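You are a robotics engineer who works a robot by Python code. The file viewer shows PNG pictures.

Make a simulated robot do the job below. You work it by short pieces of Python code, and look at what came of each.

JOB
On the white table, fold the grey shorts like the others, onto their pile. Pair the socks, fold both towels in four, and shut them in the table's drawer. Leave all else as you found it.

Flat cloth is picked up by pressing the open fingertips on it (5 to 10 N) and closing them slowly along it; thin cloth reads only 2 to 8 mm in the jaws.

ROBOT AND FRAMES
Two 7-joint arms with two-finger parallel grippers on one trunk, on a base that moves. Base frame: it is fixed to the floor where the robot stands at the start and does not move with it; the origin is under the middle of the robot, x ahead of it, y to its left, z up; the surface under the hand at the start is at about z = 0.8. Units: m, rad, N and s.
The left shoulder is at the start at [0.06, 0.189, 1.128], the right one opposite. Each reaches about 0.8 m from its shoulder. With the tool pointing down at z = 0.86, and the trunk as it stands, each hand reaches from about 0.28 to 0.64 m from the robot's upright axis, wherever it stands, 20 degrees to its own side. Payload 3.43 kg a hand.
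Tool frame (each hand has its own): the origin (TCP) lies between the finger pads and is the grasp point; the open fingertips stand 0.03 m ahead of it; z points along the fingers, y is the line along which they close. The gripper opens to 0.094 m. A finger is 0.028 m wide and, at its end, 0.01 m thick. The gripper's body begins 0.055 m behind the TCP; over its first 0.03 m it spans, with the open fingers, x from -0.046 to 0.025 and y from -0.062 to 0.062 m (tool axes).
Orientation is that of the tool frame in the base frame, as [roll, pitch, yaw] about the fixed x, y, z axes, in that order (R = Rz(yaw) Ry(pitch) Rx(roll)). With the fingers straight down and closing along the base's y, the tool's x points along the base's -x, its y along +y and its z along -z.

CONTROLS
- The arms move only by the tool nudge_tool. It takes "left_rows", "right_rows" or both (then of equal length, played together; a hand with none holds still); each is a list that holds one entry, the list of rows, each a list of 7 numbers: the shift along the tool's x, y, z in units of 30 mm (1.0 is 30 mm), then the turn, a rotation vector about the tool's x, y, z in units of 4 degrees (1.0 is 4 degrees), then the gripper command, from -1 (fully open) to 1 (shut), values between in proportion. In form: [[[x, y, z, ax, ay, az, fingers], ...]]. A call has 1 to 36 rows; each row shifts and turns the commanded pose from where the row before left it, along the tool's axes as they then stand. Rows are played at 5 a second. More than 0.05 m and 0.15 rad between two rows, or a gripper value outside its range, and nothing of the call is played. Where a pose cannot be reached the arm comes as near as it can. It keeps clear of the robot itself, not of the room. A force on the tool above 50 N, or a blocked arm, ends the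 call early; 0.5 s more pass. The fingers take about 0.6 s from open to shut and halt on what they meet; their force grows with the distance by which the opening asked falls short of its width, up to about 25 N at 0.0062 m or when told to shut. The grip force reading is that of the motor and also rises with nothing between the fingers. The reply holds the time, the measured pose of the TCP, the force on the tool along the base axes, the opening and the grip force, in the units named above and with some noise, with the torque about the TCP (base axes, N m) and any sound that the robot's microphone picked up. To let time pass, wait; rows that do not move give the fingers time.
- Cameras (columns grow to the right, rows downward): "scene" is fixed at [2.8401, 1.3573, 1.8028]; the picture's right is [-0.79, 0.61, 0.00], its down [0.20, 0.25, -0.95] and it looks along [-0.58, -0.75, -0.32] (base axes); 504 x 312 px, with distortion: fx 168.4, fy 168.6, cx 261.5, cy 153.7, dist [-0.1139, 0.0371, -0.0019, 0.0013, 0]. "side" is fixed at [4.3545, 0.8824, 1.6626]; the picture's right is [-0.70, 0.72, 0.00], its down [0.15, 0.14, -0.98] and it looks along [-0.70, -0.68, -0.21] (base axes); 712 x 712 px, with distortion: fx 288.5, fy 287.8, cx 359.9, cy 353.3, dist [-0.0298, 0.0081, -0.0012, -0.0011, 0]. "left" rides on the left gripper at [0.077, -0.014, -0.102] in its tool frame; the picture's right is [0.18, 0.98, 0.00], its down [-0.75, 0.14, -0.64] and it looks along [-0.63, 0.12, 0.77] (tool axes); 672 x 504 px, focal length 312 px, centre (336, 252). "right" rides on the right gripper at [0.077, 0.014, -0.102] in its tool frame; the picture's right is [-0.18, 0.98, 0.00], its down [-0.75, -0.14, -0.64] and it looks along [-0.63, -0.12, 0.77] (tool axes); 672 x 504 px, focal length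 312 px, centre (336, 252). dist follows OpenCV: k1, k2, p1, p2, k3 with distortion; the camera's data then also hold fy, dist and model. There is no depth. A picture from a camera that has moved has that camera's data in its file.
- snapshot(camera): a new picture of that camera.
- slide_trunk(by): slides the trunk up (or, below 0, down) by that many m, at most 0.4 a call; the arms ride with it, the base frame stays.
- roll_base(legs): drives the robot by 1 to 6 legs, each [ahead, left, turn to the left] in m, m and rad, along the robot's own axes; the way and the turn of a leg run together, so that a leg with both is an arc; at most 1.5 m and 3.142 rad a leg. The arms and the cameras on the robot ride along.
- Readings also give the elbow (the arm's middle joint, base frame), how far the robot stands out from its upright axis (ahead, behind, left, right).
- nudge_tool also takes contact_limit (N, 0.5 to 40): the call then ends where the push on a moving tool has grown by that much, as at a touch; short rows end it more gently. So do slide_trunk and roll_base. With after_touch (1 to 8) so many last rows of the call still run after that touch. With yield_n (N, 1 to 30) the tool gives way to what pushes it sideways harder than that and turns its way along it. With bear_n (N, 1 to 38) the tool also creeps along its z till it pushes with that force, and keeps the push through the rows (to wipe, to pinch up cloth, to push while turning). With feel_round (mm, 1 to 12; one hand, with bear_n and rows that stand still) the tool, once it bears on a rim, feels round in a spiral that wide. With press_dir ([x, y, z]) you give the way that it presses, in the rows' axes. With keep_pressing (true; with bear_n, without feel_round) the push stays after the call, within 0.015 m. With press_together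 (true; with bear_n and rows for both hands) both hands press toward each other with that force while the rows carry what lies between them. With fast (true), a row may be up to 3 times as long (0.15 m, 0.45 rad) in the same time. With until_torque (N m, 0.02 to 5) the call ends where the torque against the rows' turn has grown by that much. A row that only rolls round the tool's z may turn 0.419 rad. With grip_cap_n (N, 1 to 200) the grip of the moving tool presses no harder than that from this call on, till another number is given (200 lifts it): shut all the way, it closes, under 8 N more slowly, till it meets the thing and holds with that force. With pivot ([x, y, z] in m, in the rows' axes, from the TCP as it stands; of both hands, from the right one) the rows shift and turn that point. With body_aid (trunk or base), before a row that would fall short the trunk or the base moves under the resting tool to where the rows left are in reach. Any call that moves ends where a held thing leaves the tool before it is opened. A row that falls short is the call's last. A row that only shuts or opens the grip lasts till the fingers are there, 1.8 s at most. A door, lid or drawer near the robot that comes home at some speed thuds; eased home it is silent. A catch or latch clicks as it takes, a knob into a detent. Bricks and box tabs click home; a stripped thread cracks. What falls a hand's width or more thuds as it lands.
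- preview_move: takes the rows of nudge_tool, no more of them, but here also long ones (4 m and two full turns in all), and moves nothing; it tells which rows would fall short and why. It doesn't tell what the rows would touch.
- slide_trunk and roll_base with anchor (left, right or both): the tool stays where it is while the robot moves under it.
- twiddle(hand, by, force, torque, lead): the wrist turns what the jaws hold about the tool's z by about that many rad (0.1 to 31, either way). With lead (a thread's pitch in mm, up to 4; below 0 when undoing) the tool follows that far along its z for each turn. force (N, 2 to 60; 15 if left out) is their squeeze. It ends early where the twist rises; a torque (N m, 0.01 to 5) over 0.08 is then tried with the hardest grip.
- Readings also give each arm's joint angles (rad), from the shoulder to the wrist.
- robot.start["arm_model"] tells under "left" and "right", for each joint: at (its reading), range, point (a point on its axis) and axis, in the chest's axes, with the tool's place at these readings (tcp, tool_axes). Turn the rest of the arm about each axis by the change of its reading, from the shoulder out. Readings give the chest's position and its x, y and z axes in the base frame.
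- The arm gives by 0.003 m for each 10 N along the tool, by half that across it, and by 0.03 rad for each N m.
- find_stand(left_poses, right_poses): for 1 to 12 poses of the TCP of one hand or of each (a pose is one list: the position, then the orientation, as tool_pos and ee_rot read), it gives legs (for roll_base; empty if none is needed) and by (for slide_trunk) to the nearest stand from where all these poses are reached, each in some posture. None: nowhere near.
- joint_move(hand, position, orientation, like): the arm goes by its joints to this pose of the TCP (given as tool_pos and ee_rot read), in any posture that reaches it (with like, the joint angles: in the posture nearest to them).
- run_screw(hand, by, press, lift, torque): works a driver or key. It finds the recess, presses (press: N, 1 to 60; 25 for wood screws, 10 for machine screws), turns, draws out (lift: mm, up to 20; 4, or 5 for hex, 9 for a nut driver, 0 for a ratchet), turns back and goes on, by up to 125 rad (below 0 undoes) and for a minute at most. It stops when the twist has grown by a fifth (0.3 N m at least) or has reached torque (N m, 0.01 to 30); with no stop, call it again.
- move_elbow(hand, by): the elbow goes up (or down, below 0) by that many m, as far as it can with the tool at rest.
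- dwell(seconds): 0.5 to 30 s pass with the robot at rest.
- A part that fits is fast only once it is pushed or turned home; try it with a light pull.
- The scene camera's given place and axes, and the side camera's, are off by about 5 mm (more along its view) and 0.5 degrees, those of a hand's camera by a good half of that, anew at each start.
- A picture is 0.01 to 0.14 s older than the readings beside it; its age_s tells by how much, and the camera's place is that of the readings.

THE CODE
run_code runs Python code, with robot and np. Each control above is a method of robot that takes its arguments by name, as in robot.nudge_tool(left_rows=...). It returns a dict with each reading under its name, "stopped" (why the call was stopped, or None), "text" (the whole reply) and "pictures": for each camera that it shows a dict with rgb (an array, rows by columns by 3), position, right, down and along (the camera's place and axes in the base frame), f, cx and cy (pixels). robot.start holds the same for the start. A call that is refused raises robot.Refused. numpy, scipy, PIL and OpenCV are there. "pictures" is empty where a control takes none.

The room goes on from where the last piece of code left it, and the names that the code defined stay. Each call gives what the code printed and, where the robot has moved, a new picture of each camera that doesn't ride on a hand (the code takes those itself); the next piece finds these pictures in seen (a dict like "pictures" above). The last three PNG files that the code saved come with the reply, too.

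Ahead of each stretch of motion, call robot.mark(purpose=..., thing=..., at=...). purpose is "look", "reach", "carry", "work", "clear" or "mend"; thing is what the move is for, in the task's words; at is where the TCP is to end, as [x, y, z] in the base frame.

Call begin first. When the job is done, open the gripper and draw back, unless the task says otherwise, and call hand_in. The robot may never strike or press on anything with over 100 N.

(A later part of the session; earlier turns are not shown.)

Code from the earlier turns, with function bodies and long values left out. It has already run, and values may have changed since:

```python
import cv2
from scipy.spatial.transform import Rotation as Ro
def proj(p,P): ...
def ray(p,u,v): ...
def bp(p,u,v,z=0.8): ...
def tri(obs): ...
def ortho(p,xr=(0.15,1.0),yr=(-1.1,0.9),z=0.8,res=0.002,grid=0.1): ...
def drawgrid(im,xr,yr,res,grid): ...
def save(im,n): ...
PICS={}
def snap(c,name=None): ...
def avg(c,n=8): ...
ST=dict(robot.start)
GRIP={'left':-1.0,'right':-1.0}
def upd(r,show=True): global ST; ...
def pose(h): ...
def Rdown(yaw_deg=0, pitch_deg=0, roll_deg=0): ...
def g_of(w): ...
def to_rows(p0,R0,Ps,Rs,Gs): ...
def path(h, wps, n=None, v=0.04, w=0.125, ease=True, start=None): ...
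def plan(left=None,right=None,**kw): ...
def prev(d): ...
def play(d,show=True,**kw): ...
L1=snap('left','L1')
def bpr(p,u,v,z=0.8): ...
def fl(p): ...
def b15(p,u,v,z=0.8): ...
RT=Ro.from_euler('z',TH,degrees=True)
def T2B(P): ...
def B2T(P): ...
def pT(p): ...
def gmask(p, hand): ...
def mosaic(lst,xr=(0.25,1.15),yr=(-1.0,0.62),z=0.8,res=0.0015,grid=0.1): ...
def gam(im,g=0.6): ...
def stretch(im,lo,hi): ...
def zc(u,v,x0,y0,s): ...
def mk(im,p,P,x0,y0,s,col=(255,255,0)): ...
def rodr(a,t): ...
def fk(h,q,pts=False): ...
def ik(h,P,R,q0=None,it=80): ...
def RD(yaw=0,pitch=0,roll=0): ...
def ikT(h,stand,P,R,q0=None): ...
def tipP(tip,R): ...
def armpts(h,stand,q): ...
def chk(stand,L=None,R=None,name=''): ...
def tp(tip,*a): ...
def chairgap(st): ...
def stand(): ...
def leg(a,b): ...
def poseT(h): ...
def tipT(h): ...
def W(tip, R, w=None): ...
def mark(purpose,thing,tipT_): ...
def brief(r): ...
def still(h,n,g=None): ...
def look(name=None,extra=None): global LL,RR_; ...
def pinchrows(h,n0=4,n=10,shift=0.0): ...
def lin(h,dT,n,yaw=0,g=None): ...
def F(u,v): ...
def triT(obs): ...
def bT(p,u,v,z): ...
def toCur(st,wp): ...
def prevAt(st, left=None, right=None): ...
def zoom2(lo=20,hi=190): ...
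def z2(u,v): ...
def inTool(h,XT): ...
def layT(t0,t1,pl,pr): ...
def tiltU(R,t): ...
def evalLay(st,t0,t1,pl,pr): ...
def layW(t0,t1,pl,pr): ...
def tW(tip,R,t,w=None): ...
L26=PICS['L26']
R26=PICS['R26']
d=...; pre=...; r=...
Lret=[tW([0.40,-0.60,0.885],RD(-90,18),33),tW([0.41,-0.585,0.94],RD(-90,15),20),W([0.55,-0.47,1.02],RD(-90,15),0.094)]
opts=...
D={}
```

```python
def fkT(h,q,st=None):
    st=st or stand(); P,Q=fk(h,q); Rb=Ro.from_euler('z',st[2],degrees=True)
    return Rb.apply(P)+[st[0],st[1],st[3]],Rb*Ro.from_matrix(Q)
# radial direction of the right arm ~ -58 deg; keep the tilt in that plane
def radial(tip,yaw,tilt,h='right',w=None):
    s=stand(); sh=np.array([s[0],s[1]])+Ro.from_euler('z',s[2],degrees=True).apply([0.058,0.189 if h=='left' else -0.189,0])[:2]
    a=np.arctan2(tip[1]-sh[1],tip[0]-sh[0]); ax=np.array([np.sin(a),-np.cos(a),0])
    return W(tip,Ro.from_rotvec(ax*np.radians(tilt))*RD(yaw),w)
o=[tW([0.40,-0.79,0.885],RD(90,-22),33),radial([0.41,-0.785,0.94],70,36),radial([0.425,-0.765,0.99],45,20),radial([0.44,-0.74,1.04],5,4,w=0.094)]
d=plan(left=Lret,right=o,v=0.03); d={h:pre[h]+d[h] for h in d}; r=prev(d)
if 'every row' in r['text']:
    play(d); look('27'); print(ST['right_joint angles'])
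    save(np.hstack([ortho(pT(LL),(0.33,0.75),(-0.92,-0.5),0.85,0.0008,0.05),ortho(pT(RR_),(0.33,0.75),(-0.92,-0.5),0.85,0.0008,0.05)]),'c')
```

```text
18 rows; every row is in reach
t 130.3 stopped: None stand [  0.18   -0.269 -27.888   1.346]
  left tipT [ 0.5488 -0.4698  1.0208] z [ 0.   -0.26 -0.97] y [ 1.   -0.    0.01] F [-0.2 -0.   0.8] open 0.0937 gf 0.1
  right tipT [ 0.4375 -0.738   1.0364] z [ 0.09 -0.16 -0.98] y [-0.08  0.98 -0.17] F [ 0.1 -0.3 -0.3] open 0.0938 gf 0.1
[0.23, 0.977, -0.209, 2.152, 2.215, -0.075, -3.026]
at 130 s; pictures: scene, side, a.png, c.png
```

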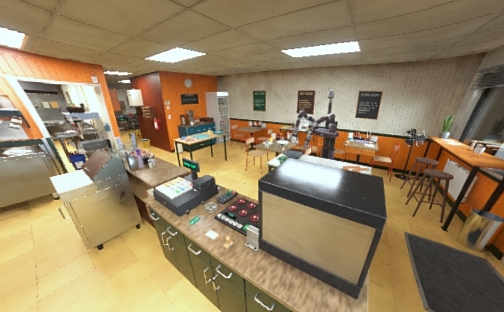

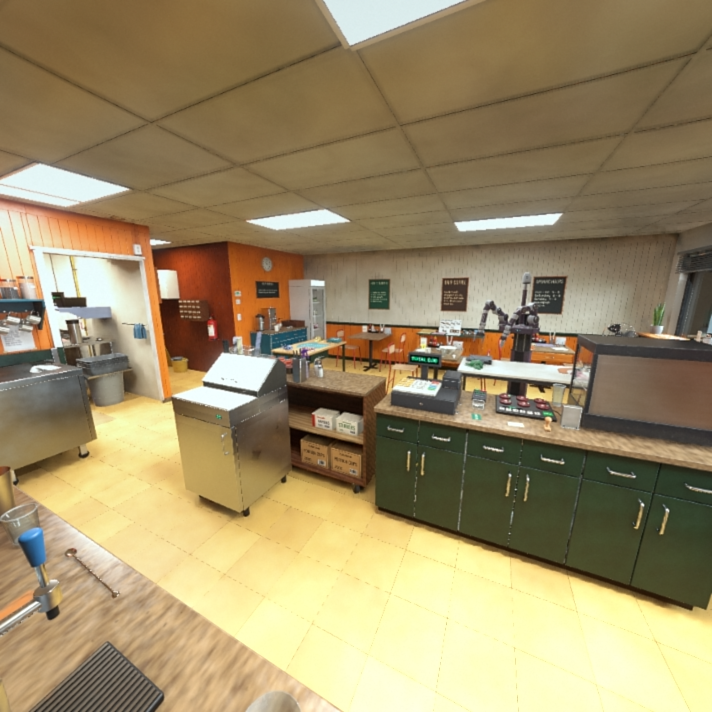

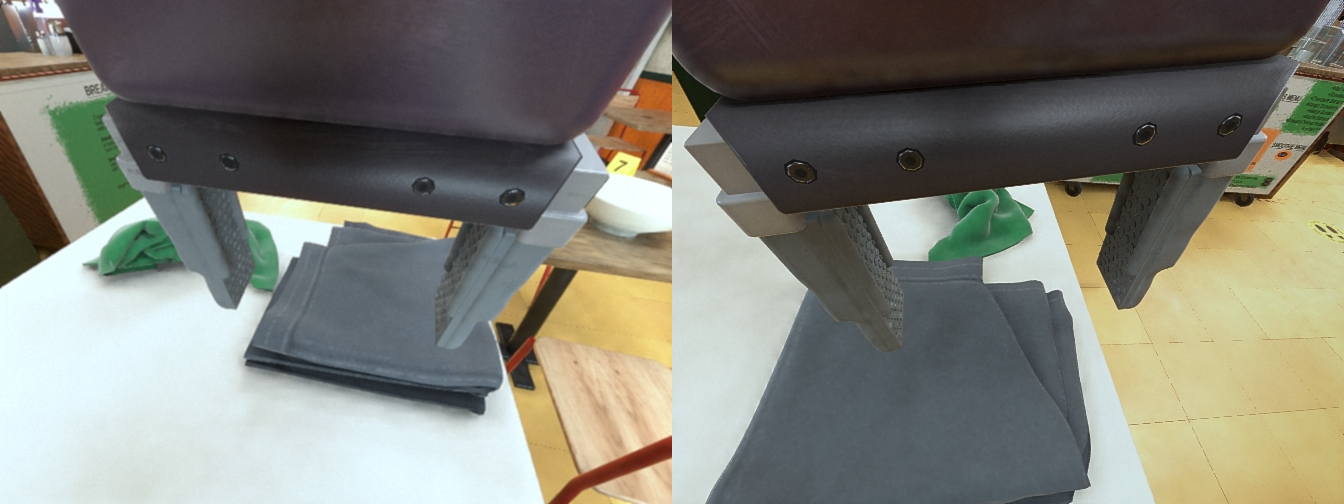

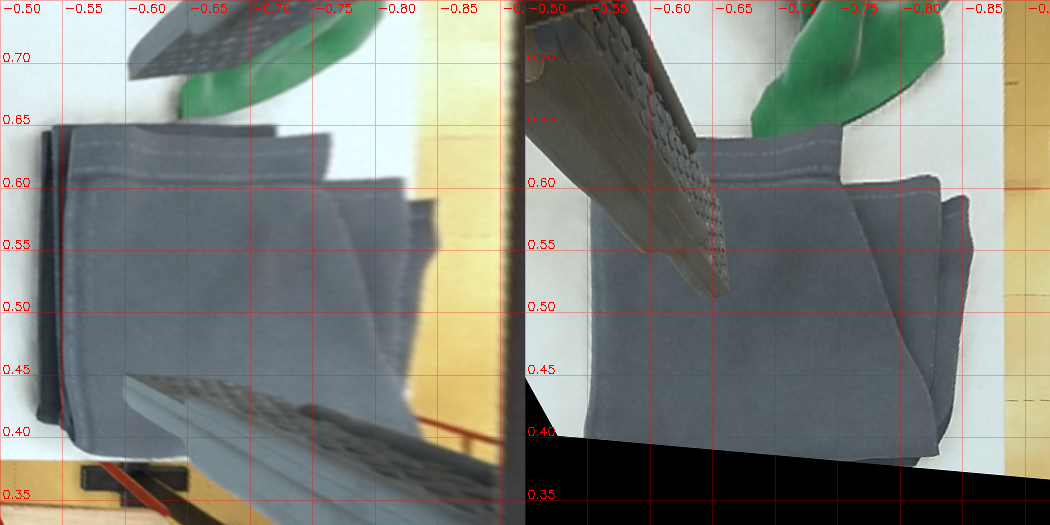

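```python
print([bT(R26,*q,z) for q in [(103,215),(60,248),(2,252),(40,280)] for z in (0.1,0.25)])
save(mosaic([(PICS['R18'],'right'),(PICS['R19'],'right')],(0.35,0.85),(0.05,0.6),0.803,0.001,0.05),'b')
Lw=[W([0.42,0.33,0.98],RD(40,0)),W([0.44,0.335,0.805],RD(40,0)),W([0.46,0.42,0.87],RD(40,0)),W([0.476,0.484,0.81],RD(40,0))]
Rw=[W([0.70,0.14,0.98],RD(90,15)),W([0.72,0.187,0.805],RD(90,15)),W([0.74,0.27,0.87],RD(90,15)),W([0.756,0.336,0.81],RD(90,15))]
for st in [(0.22,0.12,15,1.16),(0.21,0.12,20,1.16),(0.2,0.13,25,1.16),(0.22,0.12,15,1.22)]:
    chk(st,tp([0.44,0.335,0.805],40,0),tp([0.756,0.336,0.81],90,15))
    prevAt(st,Lw,None)
```

```text
[array([ 0.3871, -0.3725,  0.1   ]), array([ 0.3769, -0.4483,  0.25  ]), array([ 0.3137, -0.4702,  0.1   ]), array([ 0.3161, -0.5294,  0.25  ]), array([ 0.2249, -0.4883,  0.1   ]), array([ 0.2423, -0.5444,  0.25  ]), array([ 0.2882, -0.5469,  0.1   ]), array([ 0.2949, -0.593 ,  0.25  ])]
 l err 0.000 q [-0.2  0.5  0.7  2.1 -0.  -0.2  0.6] r err 0.000 q [-0.4  1.3  0.2  0.9  0.3  0.7 -1.2] gap 0.219
(0.22, 0.12, 15, 1.16) every row is in reach
 l err 0.000 q [-0.3  0.6  0.7  2.  -0.  -0.1  0.6] r err 0.000 q [-0.3  1.2  0.2  0.9  0.3  0.7 -1.2] gap 0.223
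(0.21, 0.12, 20, 1.16) every row is in reach
 l err 0.000 q [-0.4  0.6  0.7  2.  -0.  -0.1  0.7] r err 0.000 q [-0.2  1.2  0.3  1.   0.4  0.6 -1.3] gap 0.223
(0.2, 0.13, 25, 1.16) every row is in reach
 l err 0.000 q [-0.2  0.8  0.8  1.9 -0.  -0.3  0.6] r err 0.000 q [-0.4  1.5  0.1  0.7  0.3  0.7 -1.2] gap 0.210
(0.22, 0.12, 15, 1.22) left hand would fall short: row 1 (row 1: the arm would meet the robot's body; short by 0.014 m and 0.087 rad; another posture of the arm reaches the last pose; )
at 130 s; pictures: scene, side, b.png
```

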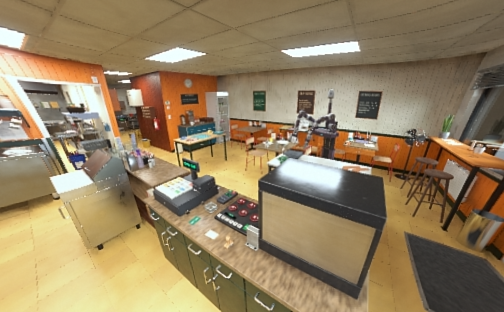

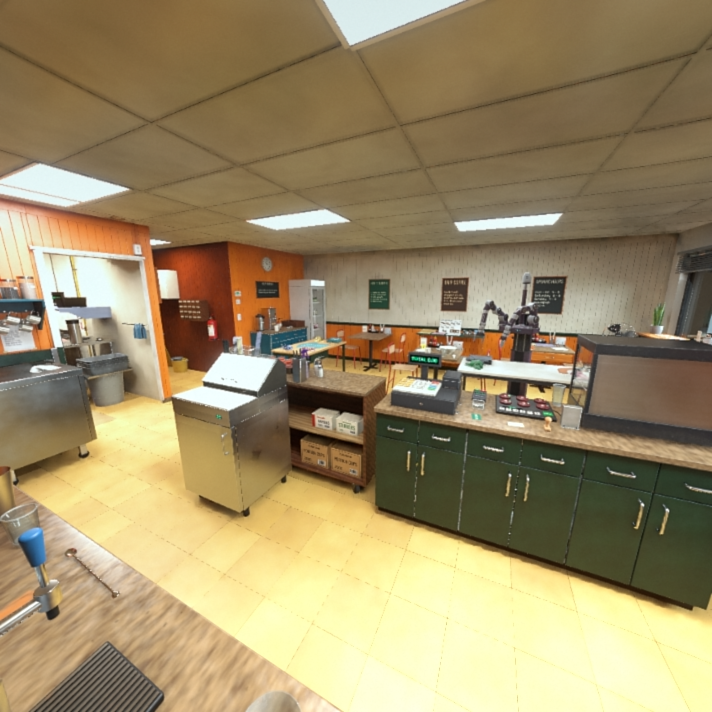

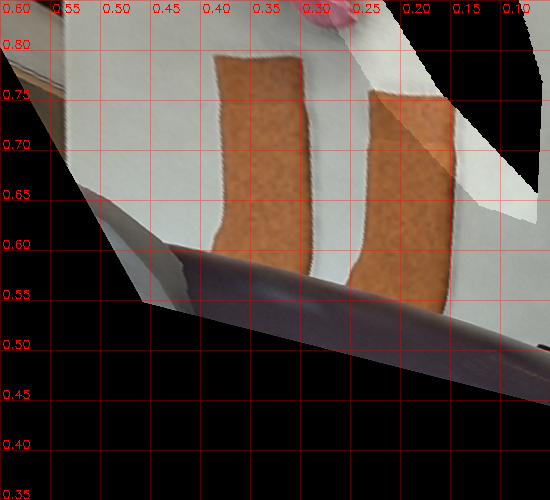

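```python
stS=(0.205,0.10,25,stand()[3])
mark('reach','socks',[0.72,0.187,0.805])
wR=toCur(stS,W([0.71,0.10,1.07],RD(90,10)))
q,e=ikT('right',stand(),B2T(wR[0]),RT.inv()*wR[1],np.array([0,0.8,0.3,1.5,0,0.5,-1.]));print(q.round(2),e,B2T(wR[0]))
r=upd(robot.joint_move(hand='right',position=[float(x) for x in wR[0]],orientation=[float(x) for x in wR[1].as_euler('xyz')],like=[float(x) for x in q]))
print(ST['right_joint angles'])
r=upd(robot.roll_base(legs=[leg(stand(),stS)]))
look('28')
```

```text
[ 0.16  0.6   0.41  1.7   0.42  0.42 -1.68] 1.3278663749406453e-05 [ 0.48056351 -0.67460573  1.09954423]
t 133.1 stopped: None stand [  0.18   -0.268 -27.888   1.321]
  left tipT [ 0.5487 -0.4696  1.0209] z [ 0.   -0.26 -0.97] y [ 1.   -0.    0.01] F [-0.3  0.3  0.3] open 0.0937 gf 0.0
  right tipT [ 0.4848 -0.6716  1.0699] z [ 0.14  0.11 -0.99] y [-0.6  0.8  0. ] F [ 0.3 -0.2 -0.3] open 0.0938 gf 0.0
[0.161, 0.873, -0.26, 2.096, 0.421, 0.419, -1.676]
t 136.4 stopped: None stand [ 0.203  0.102 25.603  1.321]
  left tipT [0.5842 0.278  1.021 ] z [ 0.21 -0.15 -0.97] y [0.6 0.8 0. ] F [-0.2  0.2  0.5] open 0.0937 gf 0.0
  right tipT [0.7085 0.107  1.0699] z [-0.    0.17 -0.99] y [-1.   -0.01  0.  ] F [ 0.3 -0.1 -0.4] open 0.0938 gf 0.1
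at 136 s; pictures: scene, side, a.png
```

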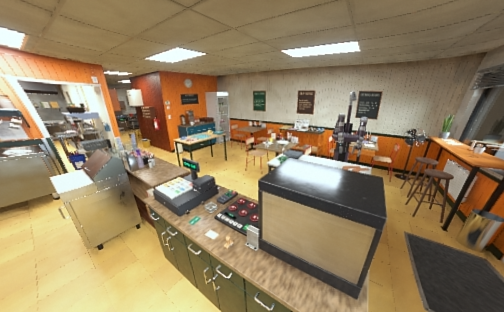

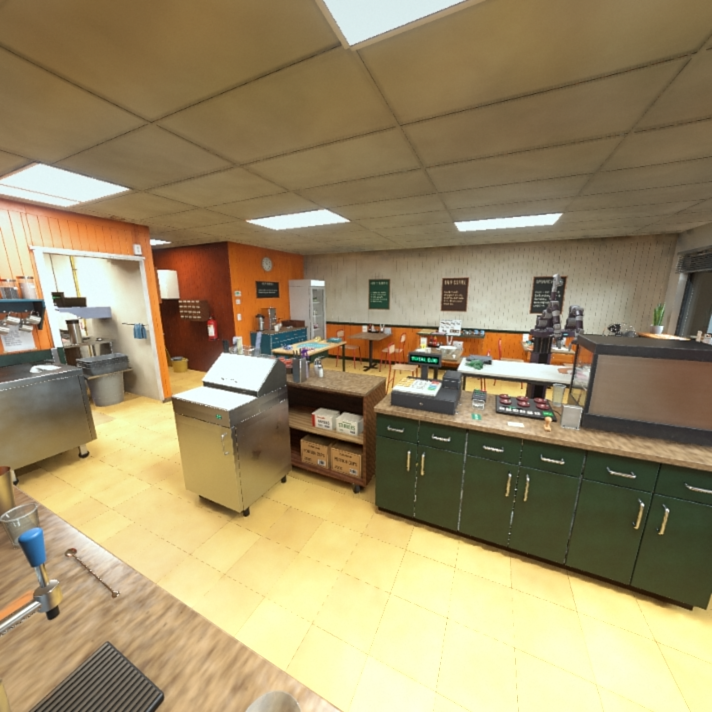

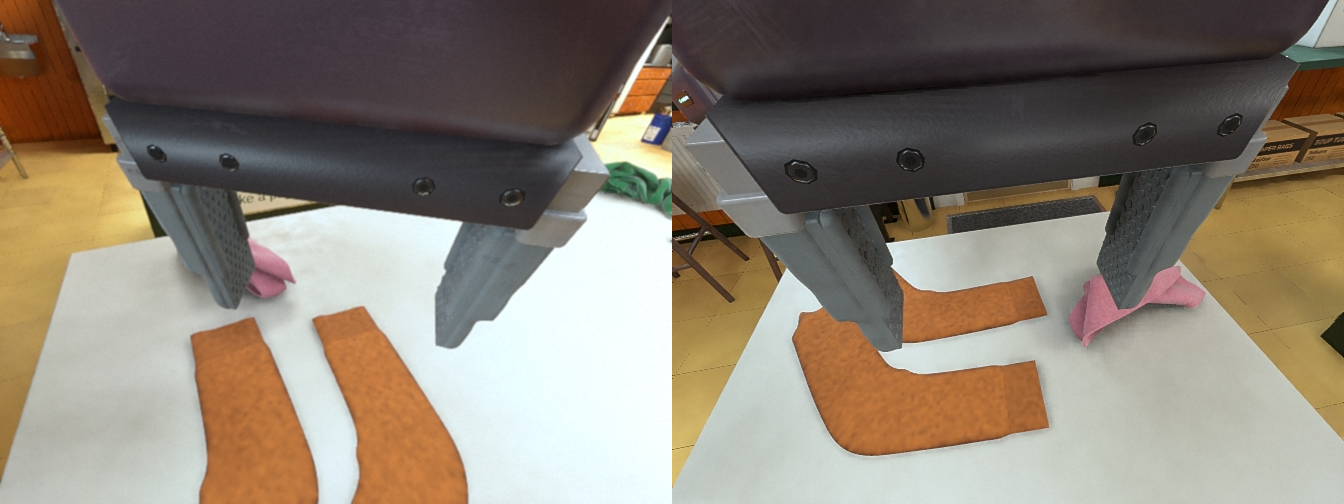

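```python
upd(robot.slide_trunk(by=-0.12),False)
PICS['R29']=snap('right')
d=plan(left=[W([0.425,0.325,0.93],RD(40,0),0.05)],right=[W([0.715,0.165,0.87],RD(90,12),0.04)])
r=prev(d)
if 'every row' in r['text']:
    play(d); look('30')
    save(np.hstack([mosaic([(L1,'left'),(PICS['R28'],'right')],(0.35,0.85),(0.08,0.6),0.803,0.001,0.05),ortho(pT(LL),(0.35,0.85),(0.08,0.6),0.803,0.001,0.05)]),'b')
    save(ortho(pT(RR_),(0.6,0.9),(0.08,0.45),0.803,0.0006,0.05),'c')
```

```text
12 rows; every row is in reach
t 141.9 stopped: None stand [ 0.203  0.101 25.603  1.202]
  left tipT [0.4272 0.3258 0.9292] z [ 0. -0. -1.] y [-0.64  0.77 -0.  ] F [-0.3 -0.2  0.3] open 0.0515 gf 0.0
  right tipT [0.715  0.1652 0.8692] z [ 0.    0.2  -0.98] y [-1.   -0.   -0.01] F [ 0.2 -0.1 -0.1] open 0.0399 gf 0.0
at 142 s; pictures: scene, side, a.png, b.png, c.png
```

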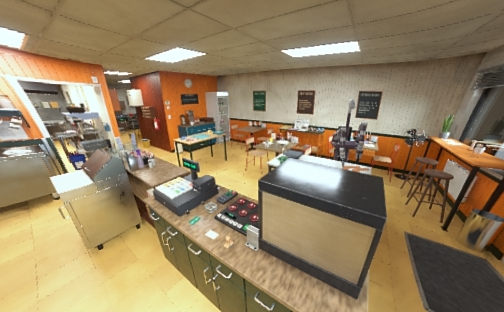

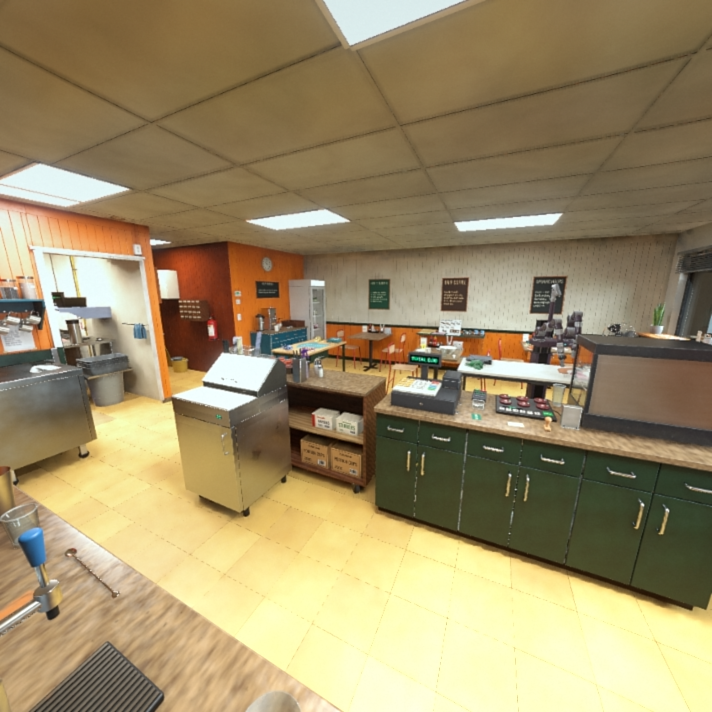

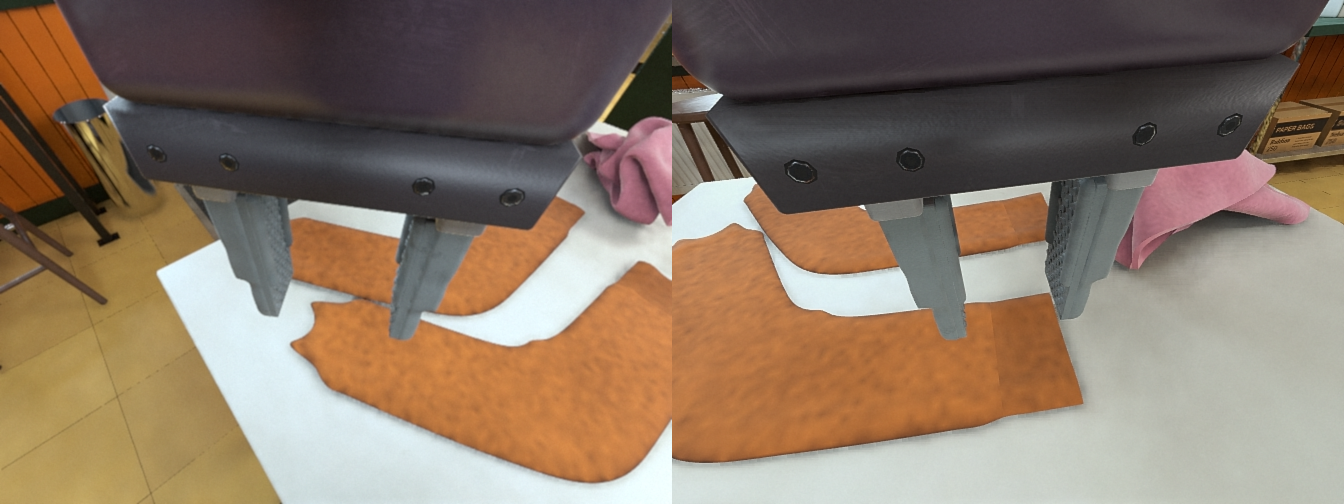

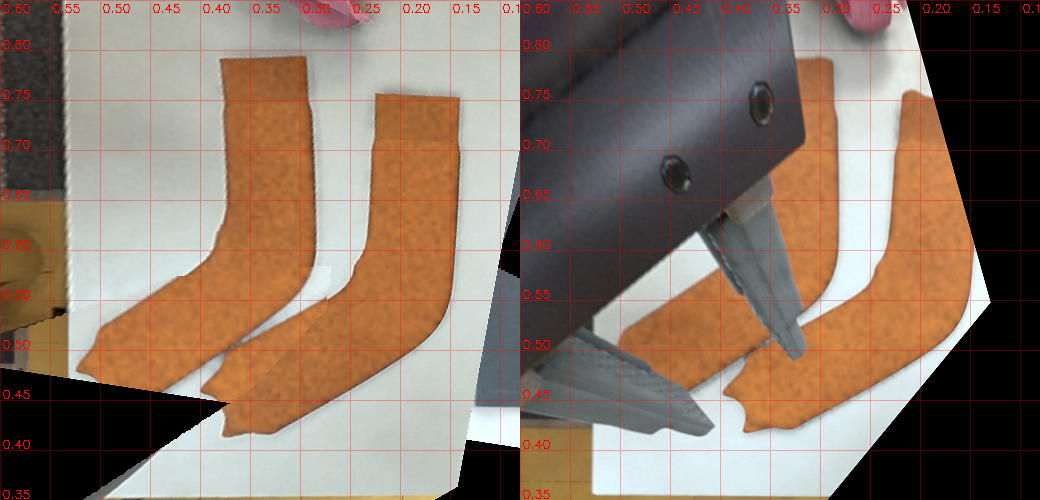

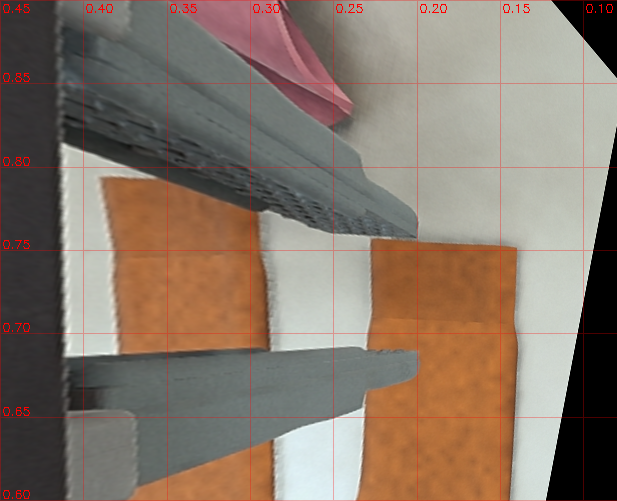

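```python
RSr=RD(88,10);RSl=RD(32,0)
d=plan(left=[W([0.461,0.339,0.86],RSl,0.044),W([0.462,0.340,0.810],RSl,0.044)],right=[W([0.716,0.188,0.812],RSr,0.044)],v=0.03)
r=prev(d)
if 'every row' in r['text']:
    play(d,False)
    play({'left':pinchrows('left',6,7,-0.019),'right':pinchrows('right',6,7,0.019)},bear_n=6)
    look('31')
```

```text
6 rows; every row is in reach
t 146.9 stopped: None stand [ 0.203  0.101 25.603  1.202]
  left tipT [0.4709 0.3248 0.805 ] z [-0.  0. -1.] y [-0.53  0.85  0.  ] F [-0.6  1.4  5.5] open 0.0035 gf 25.2
  right tipT [0.6986 0.1909 0.8059] z [ 0.01  0.17 -0.98] y [-1.    0.04 -0.01] F [1.7 0.3 6.6] open 0.005 gf 3.8
at 147 s; pictures: scene, side, a.png
```

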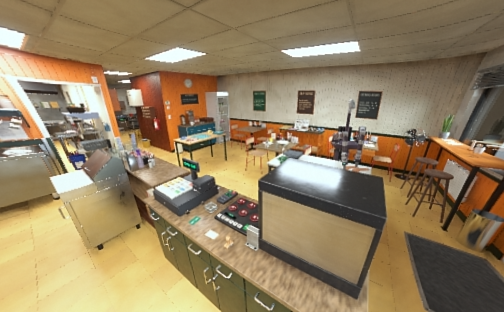

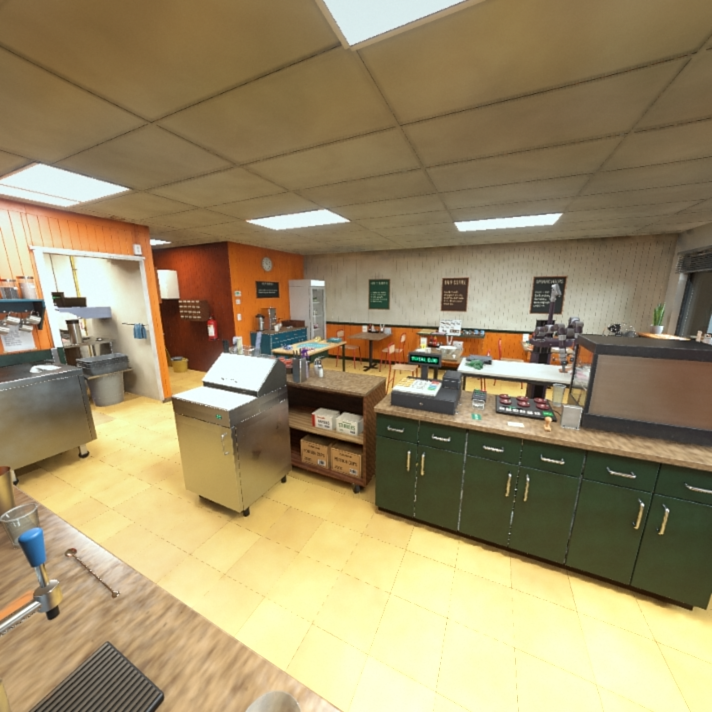

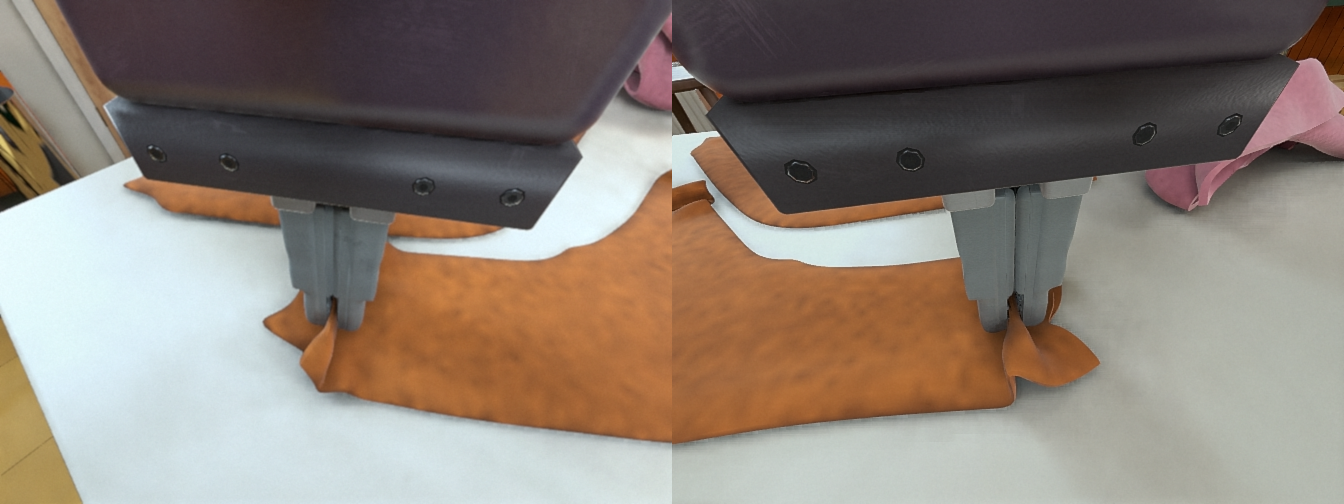

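```python
mark('carry','socks',[0.739,0.336,0.815])
RSr1=RD(93,15);RSl1=RD(37,0)
d=plan(left=[W([0.472,0.33,0.86],RSl),W([0.486,0.385,0.878],RD(35,0)),W([0.497,0.437,0.845],RSl1),W([0.499,0.452,0.814],RSl1)],
       right=[W([0.699,0.197,0.86],RSr),W([0.718,0.26,0.878],RD(91,13)),W([0.735,0.322,0.845],RSr1),W([0.738,0.339,0.816],RSr1)],v=0.022)
r=prev(d)
if 'every row' in r['text']:
    play(d); look('32')
```

```text
12 rows; every row is in reach
t 150.6 stopped: None stand [ 0.204  0.102 25.603  1.202]
  left tipT [0.4982 0.4518 0.8116] z [-0.   -0.01 -1.  ] y [-0.61  0.8  -0.  ] F [ 0.2 -0.1  0.3] open 0.0035 gf 24.9
  right tipT [0.7372 0.3379 0.8131] z [-0.02  0.26 -0.97] y [-1.   -0.05  0.01] F [0.1 0.3 0.1] open 0.0046 gf 3.1
at 151 s; pictures: scene, side, a.png
```

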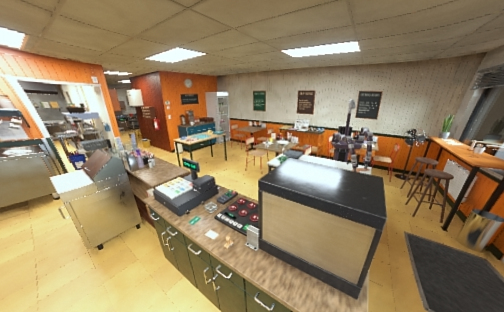

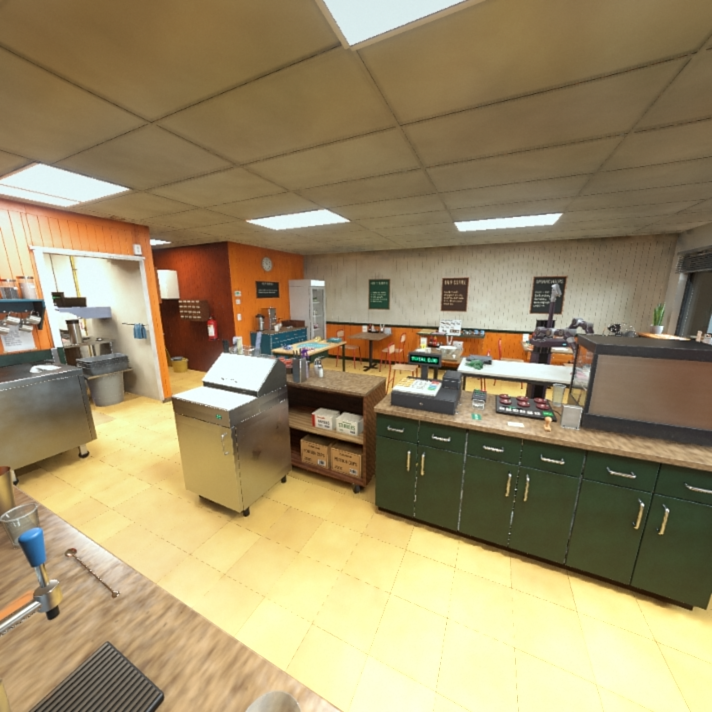

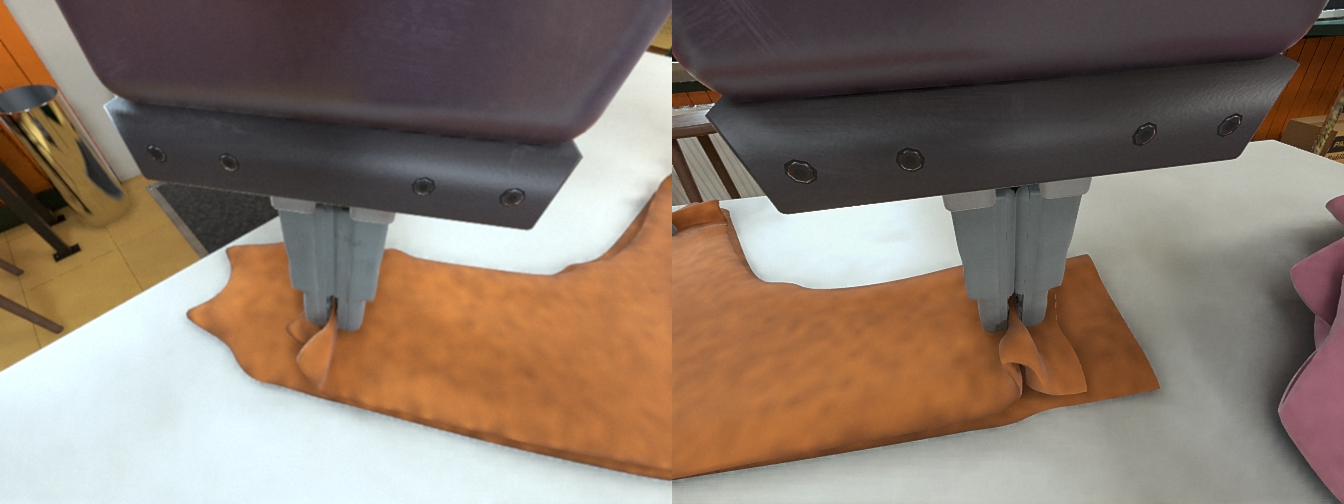

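```python
mark('clear','socks',[0.76,0.25,0.97])
def openrows(h,w,n=5,shift=0.0,dz=0.0):
    g0=g_of(max(ST[h+'_opening'],0.004)); return [[0,shift/n/0.03,dz/n/0.03,0,0,0,float(g)] for g in np.linspace(g0,g_of(w),n+1)[1:]]+[[0,0,0,0,0,0,g_of(w)]]
play({'left':openrows('left',0.046,5,0.02,0.001),'right':openrows('right',0.046,5,-0.02,0.001)},False)
d=plan(left=[W([0.487,0.468,0.87],RD(37,0)),W([0.50,0.44,1.0],RD(5,5),0.094)],right=[W([0.757,0.335,0.87],RD(90,15)),W([0.765,0.24,0.97],RD(40,8),0.094)])
r=prev(d)
if 'every row' in r['text']:
    play(d); look('33'); zoom2(0,255)
```

```text
10 rows; every row is in reach
t 154.7 stopped: None stand [ 0.203  0.102 25.603  1.202]
  left tipT [0.4996 0.4387 1.0002] z [ 0.09  0.01 -1.  ] y [-0.09  1.    0.  ] F [ 0.3  0.1 -0.4] open 0.094 gf 0.0
  right tipT [0.7654 0.2396 0.9695] z [ 0.1   0.09 -0.99] y [-0.64  0.77  0.  ] F [ 0.1  0.2 -0.3] open 0.0935 gf 0.1
at 155 s; pictures: scene, side, a.png, b.png, c.png
```

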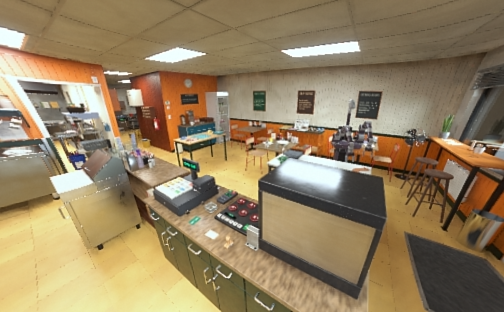

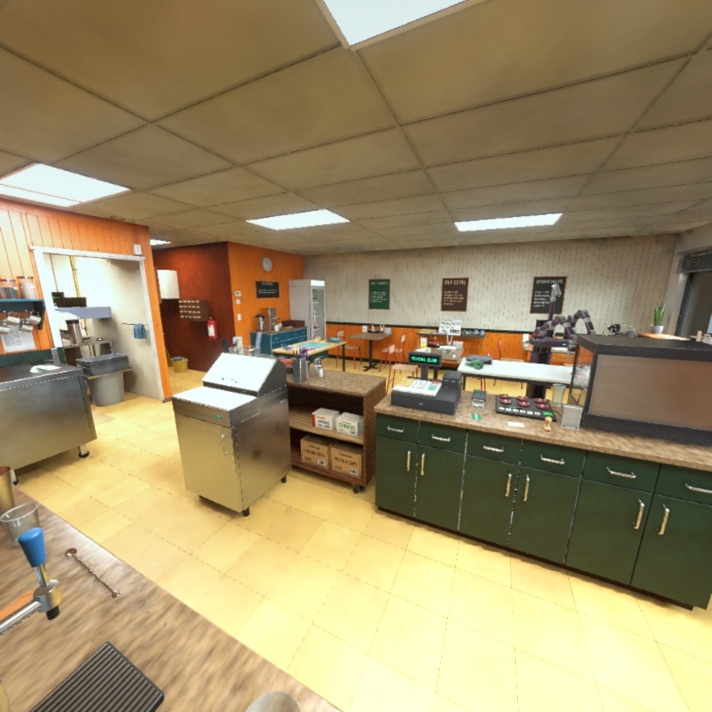

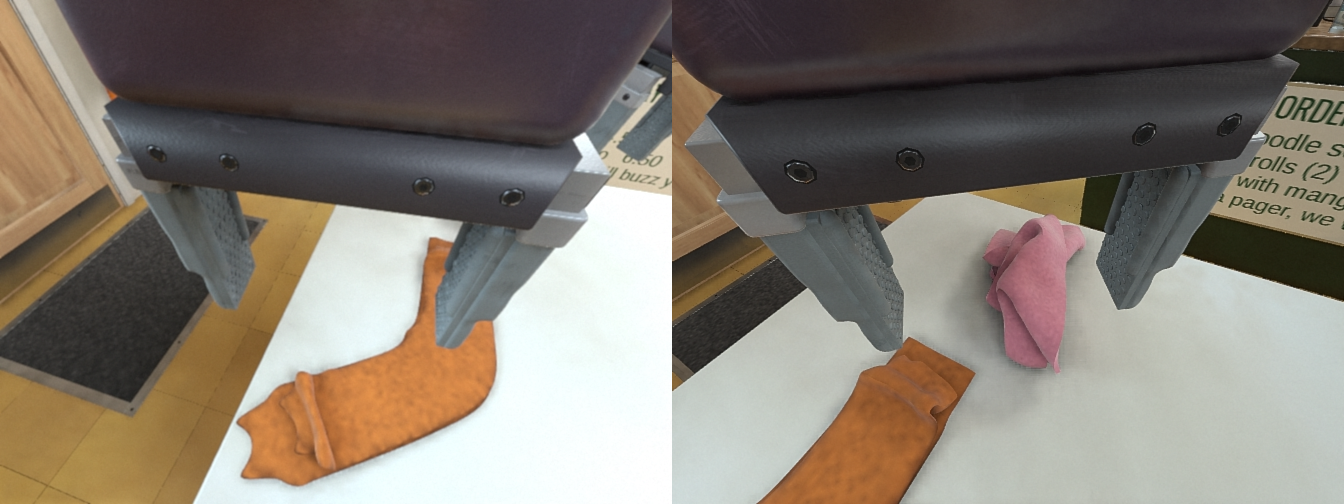

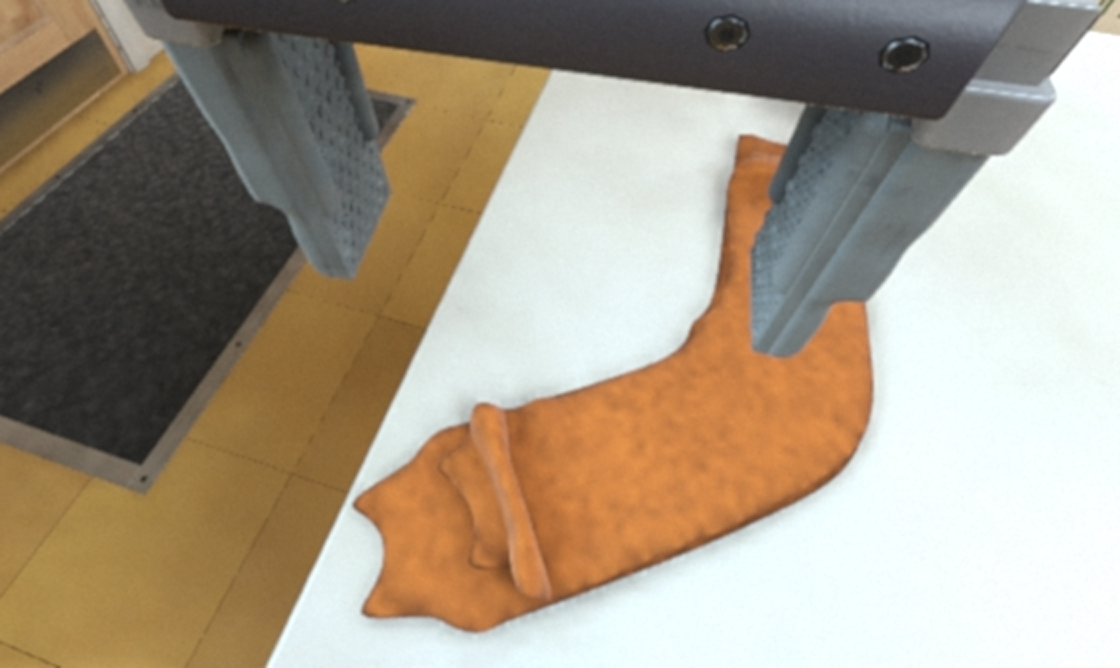

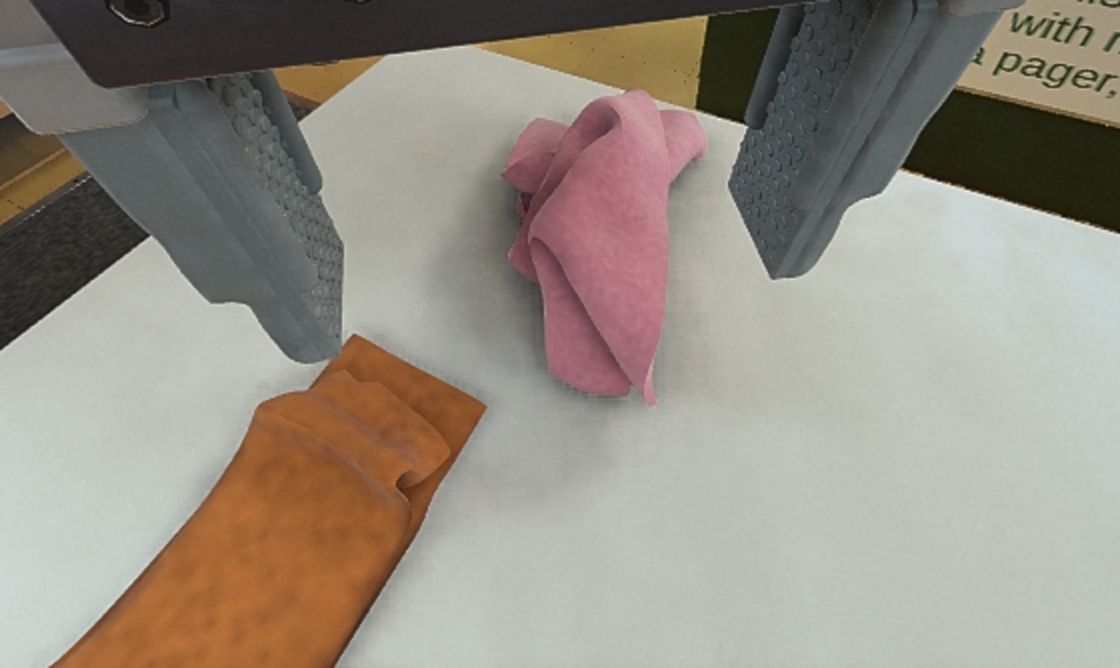

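```python
R33=PICS['R33'];R30=PICS['R30'];R31=PICS['R31'];R29=PICS['R29'];R28=PICS['R28']
def crop(p,x0,y0,w,h,s,lo=0,hi=255): return stretch(cv2.resize(fl(p)[y0:y0+h,x0:x0+w],None,fx=s,fy=s,interpolation=cv2.INTER_CUBIC),lo,hi)
save(np.hstack([crop(avg('right'),280,200,150,190,4,40,220),crop(R30,430,140,240,152,5,40,220)]),'b')
print(triT([(R33,*z2(652,405)),(R30,465,268),(R28,415,349)]))
print(triT([(R33,*z2(652,405)),(R31,518,210)]))
```

```text
(array([0.8238, 0.2213, 0.8175]), np.float64(3.8))
(array([0.8178, 0.2226, 0.8185]), np.float64(1.9))
at 155 s; pictures: b.png
```

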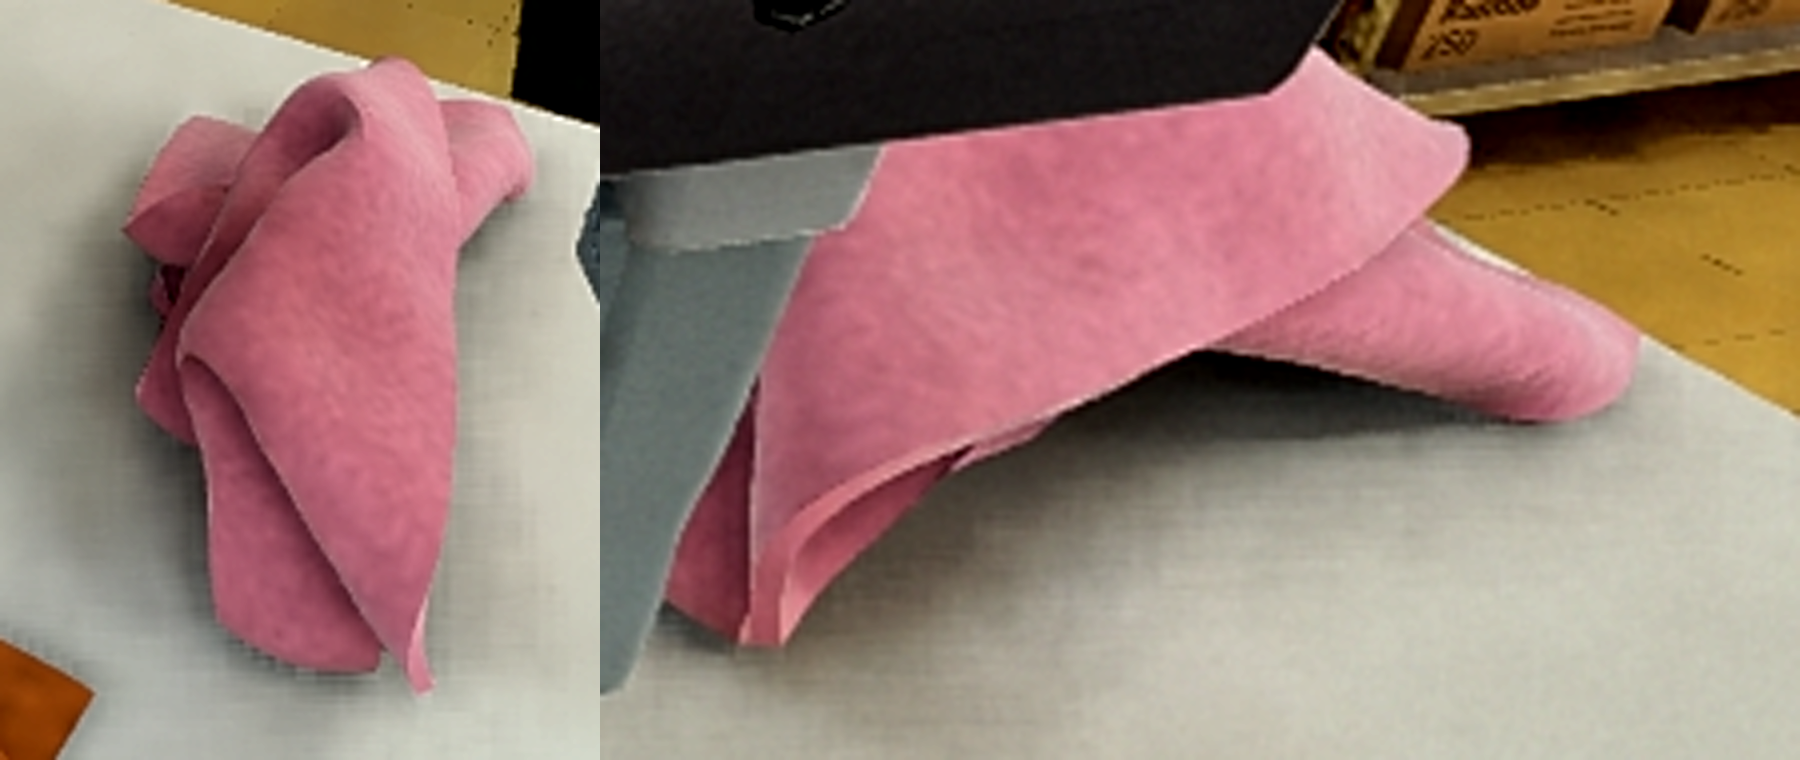

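```python
mark('reach','pink towel',[0.828,0.23,0.815])
Rp=RD(40,25)
d=plan(right=[W([0.803,0.205,0.865],Rp,0.036)],v=0.03)
r=prev(d)
if 'every row' in r['text']:
    play(d); look('34')
    R34=avg('right')
    save(np.hstack([crop(R34,230,180,220,250,4,30,220),crop(R31,450,50,222,250,4,30,220)]),'b')
```

```text
5 rows; every row is in reach
t 156.7 stopped: None stand [ 0.203  0.102 25.595  1.202]
  left tipT [0.4998 0.4385 1.0002] z [ 0.08  0.01 -1.  ] y [-0.09  1.    0.  ] F [ 0.2  0.2 -0.4] open 0.094 gf 0.1
  right tipT [0.8027 0.2061 0.865 ] z [ 0.32  0.27 -0.91] y [-0.65  0.76 -0.  ] F [ 0.3 -0.1 -0.4] open 0.0355 gf 0.0
at 157 s; pictures: scene, side, a.png, b.png
```

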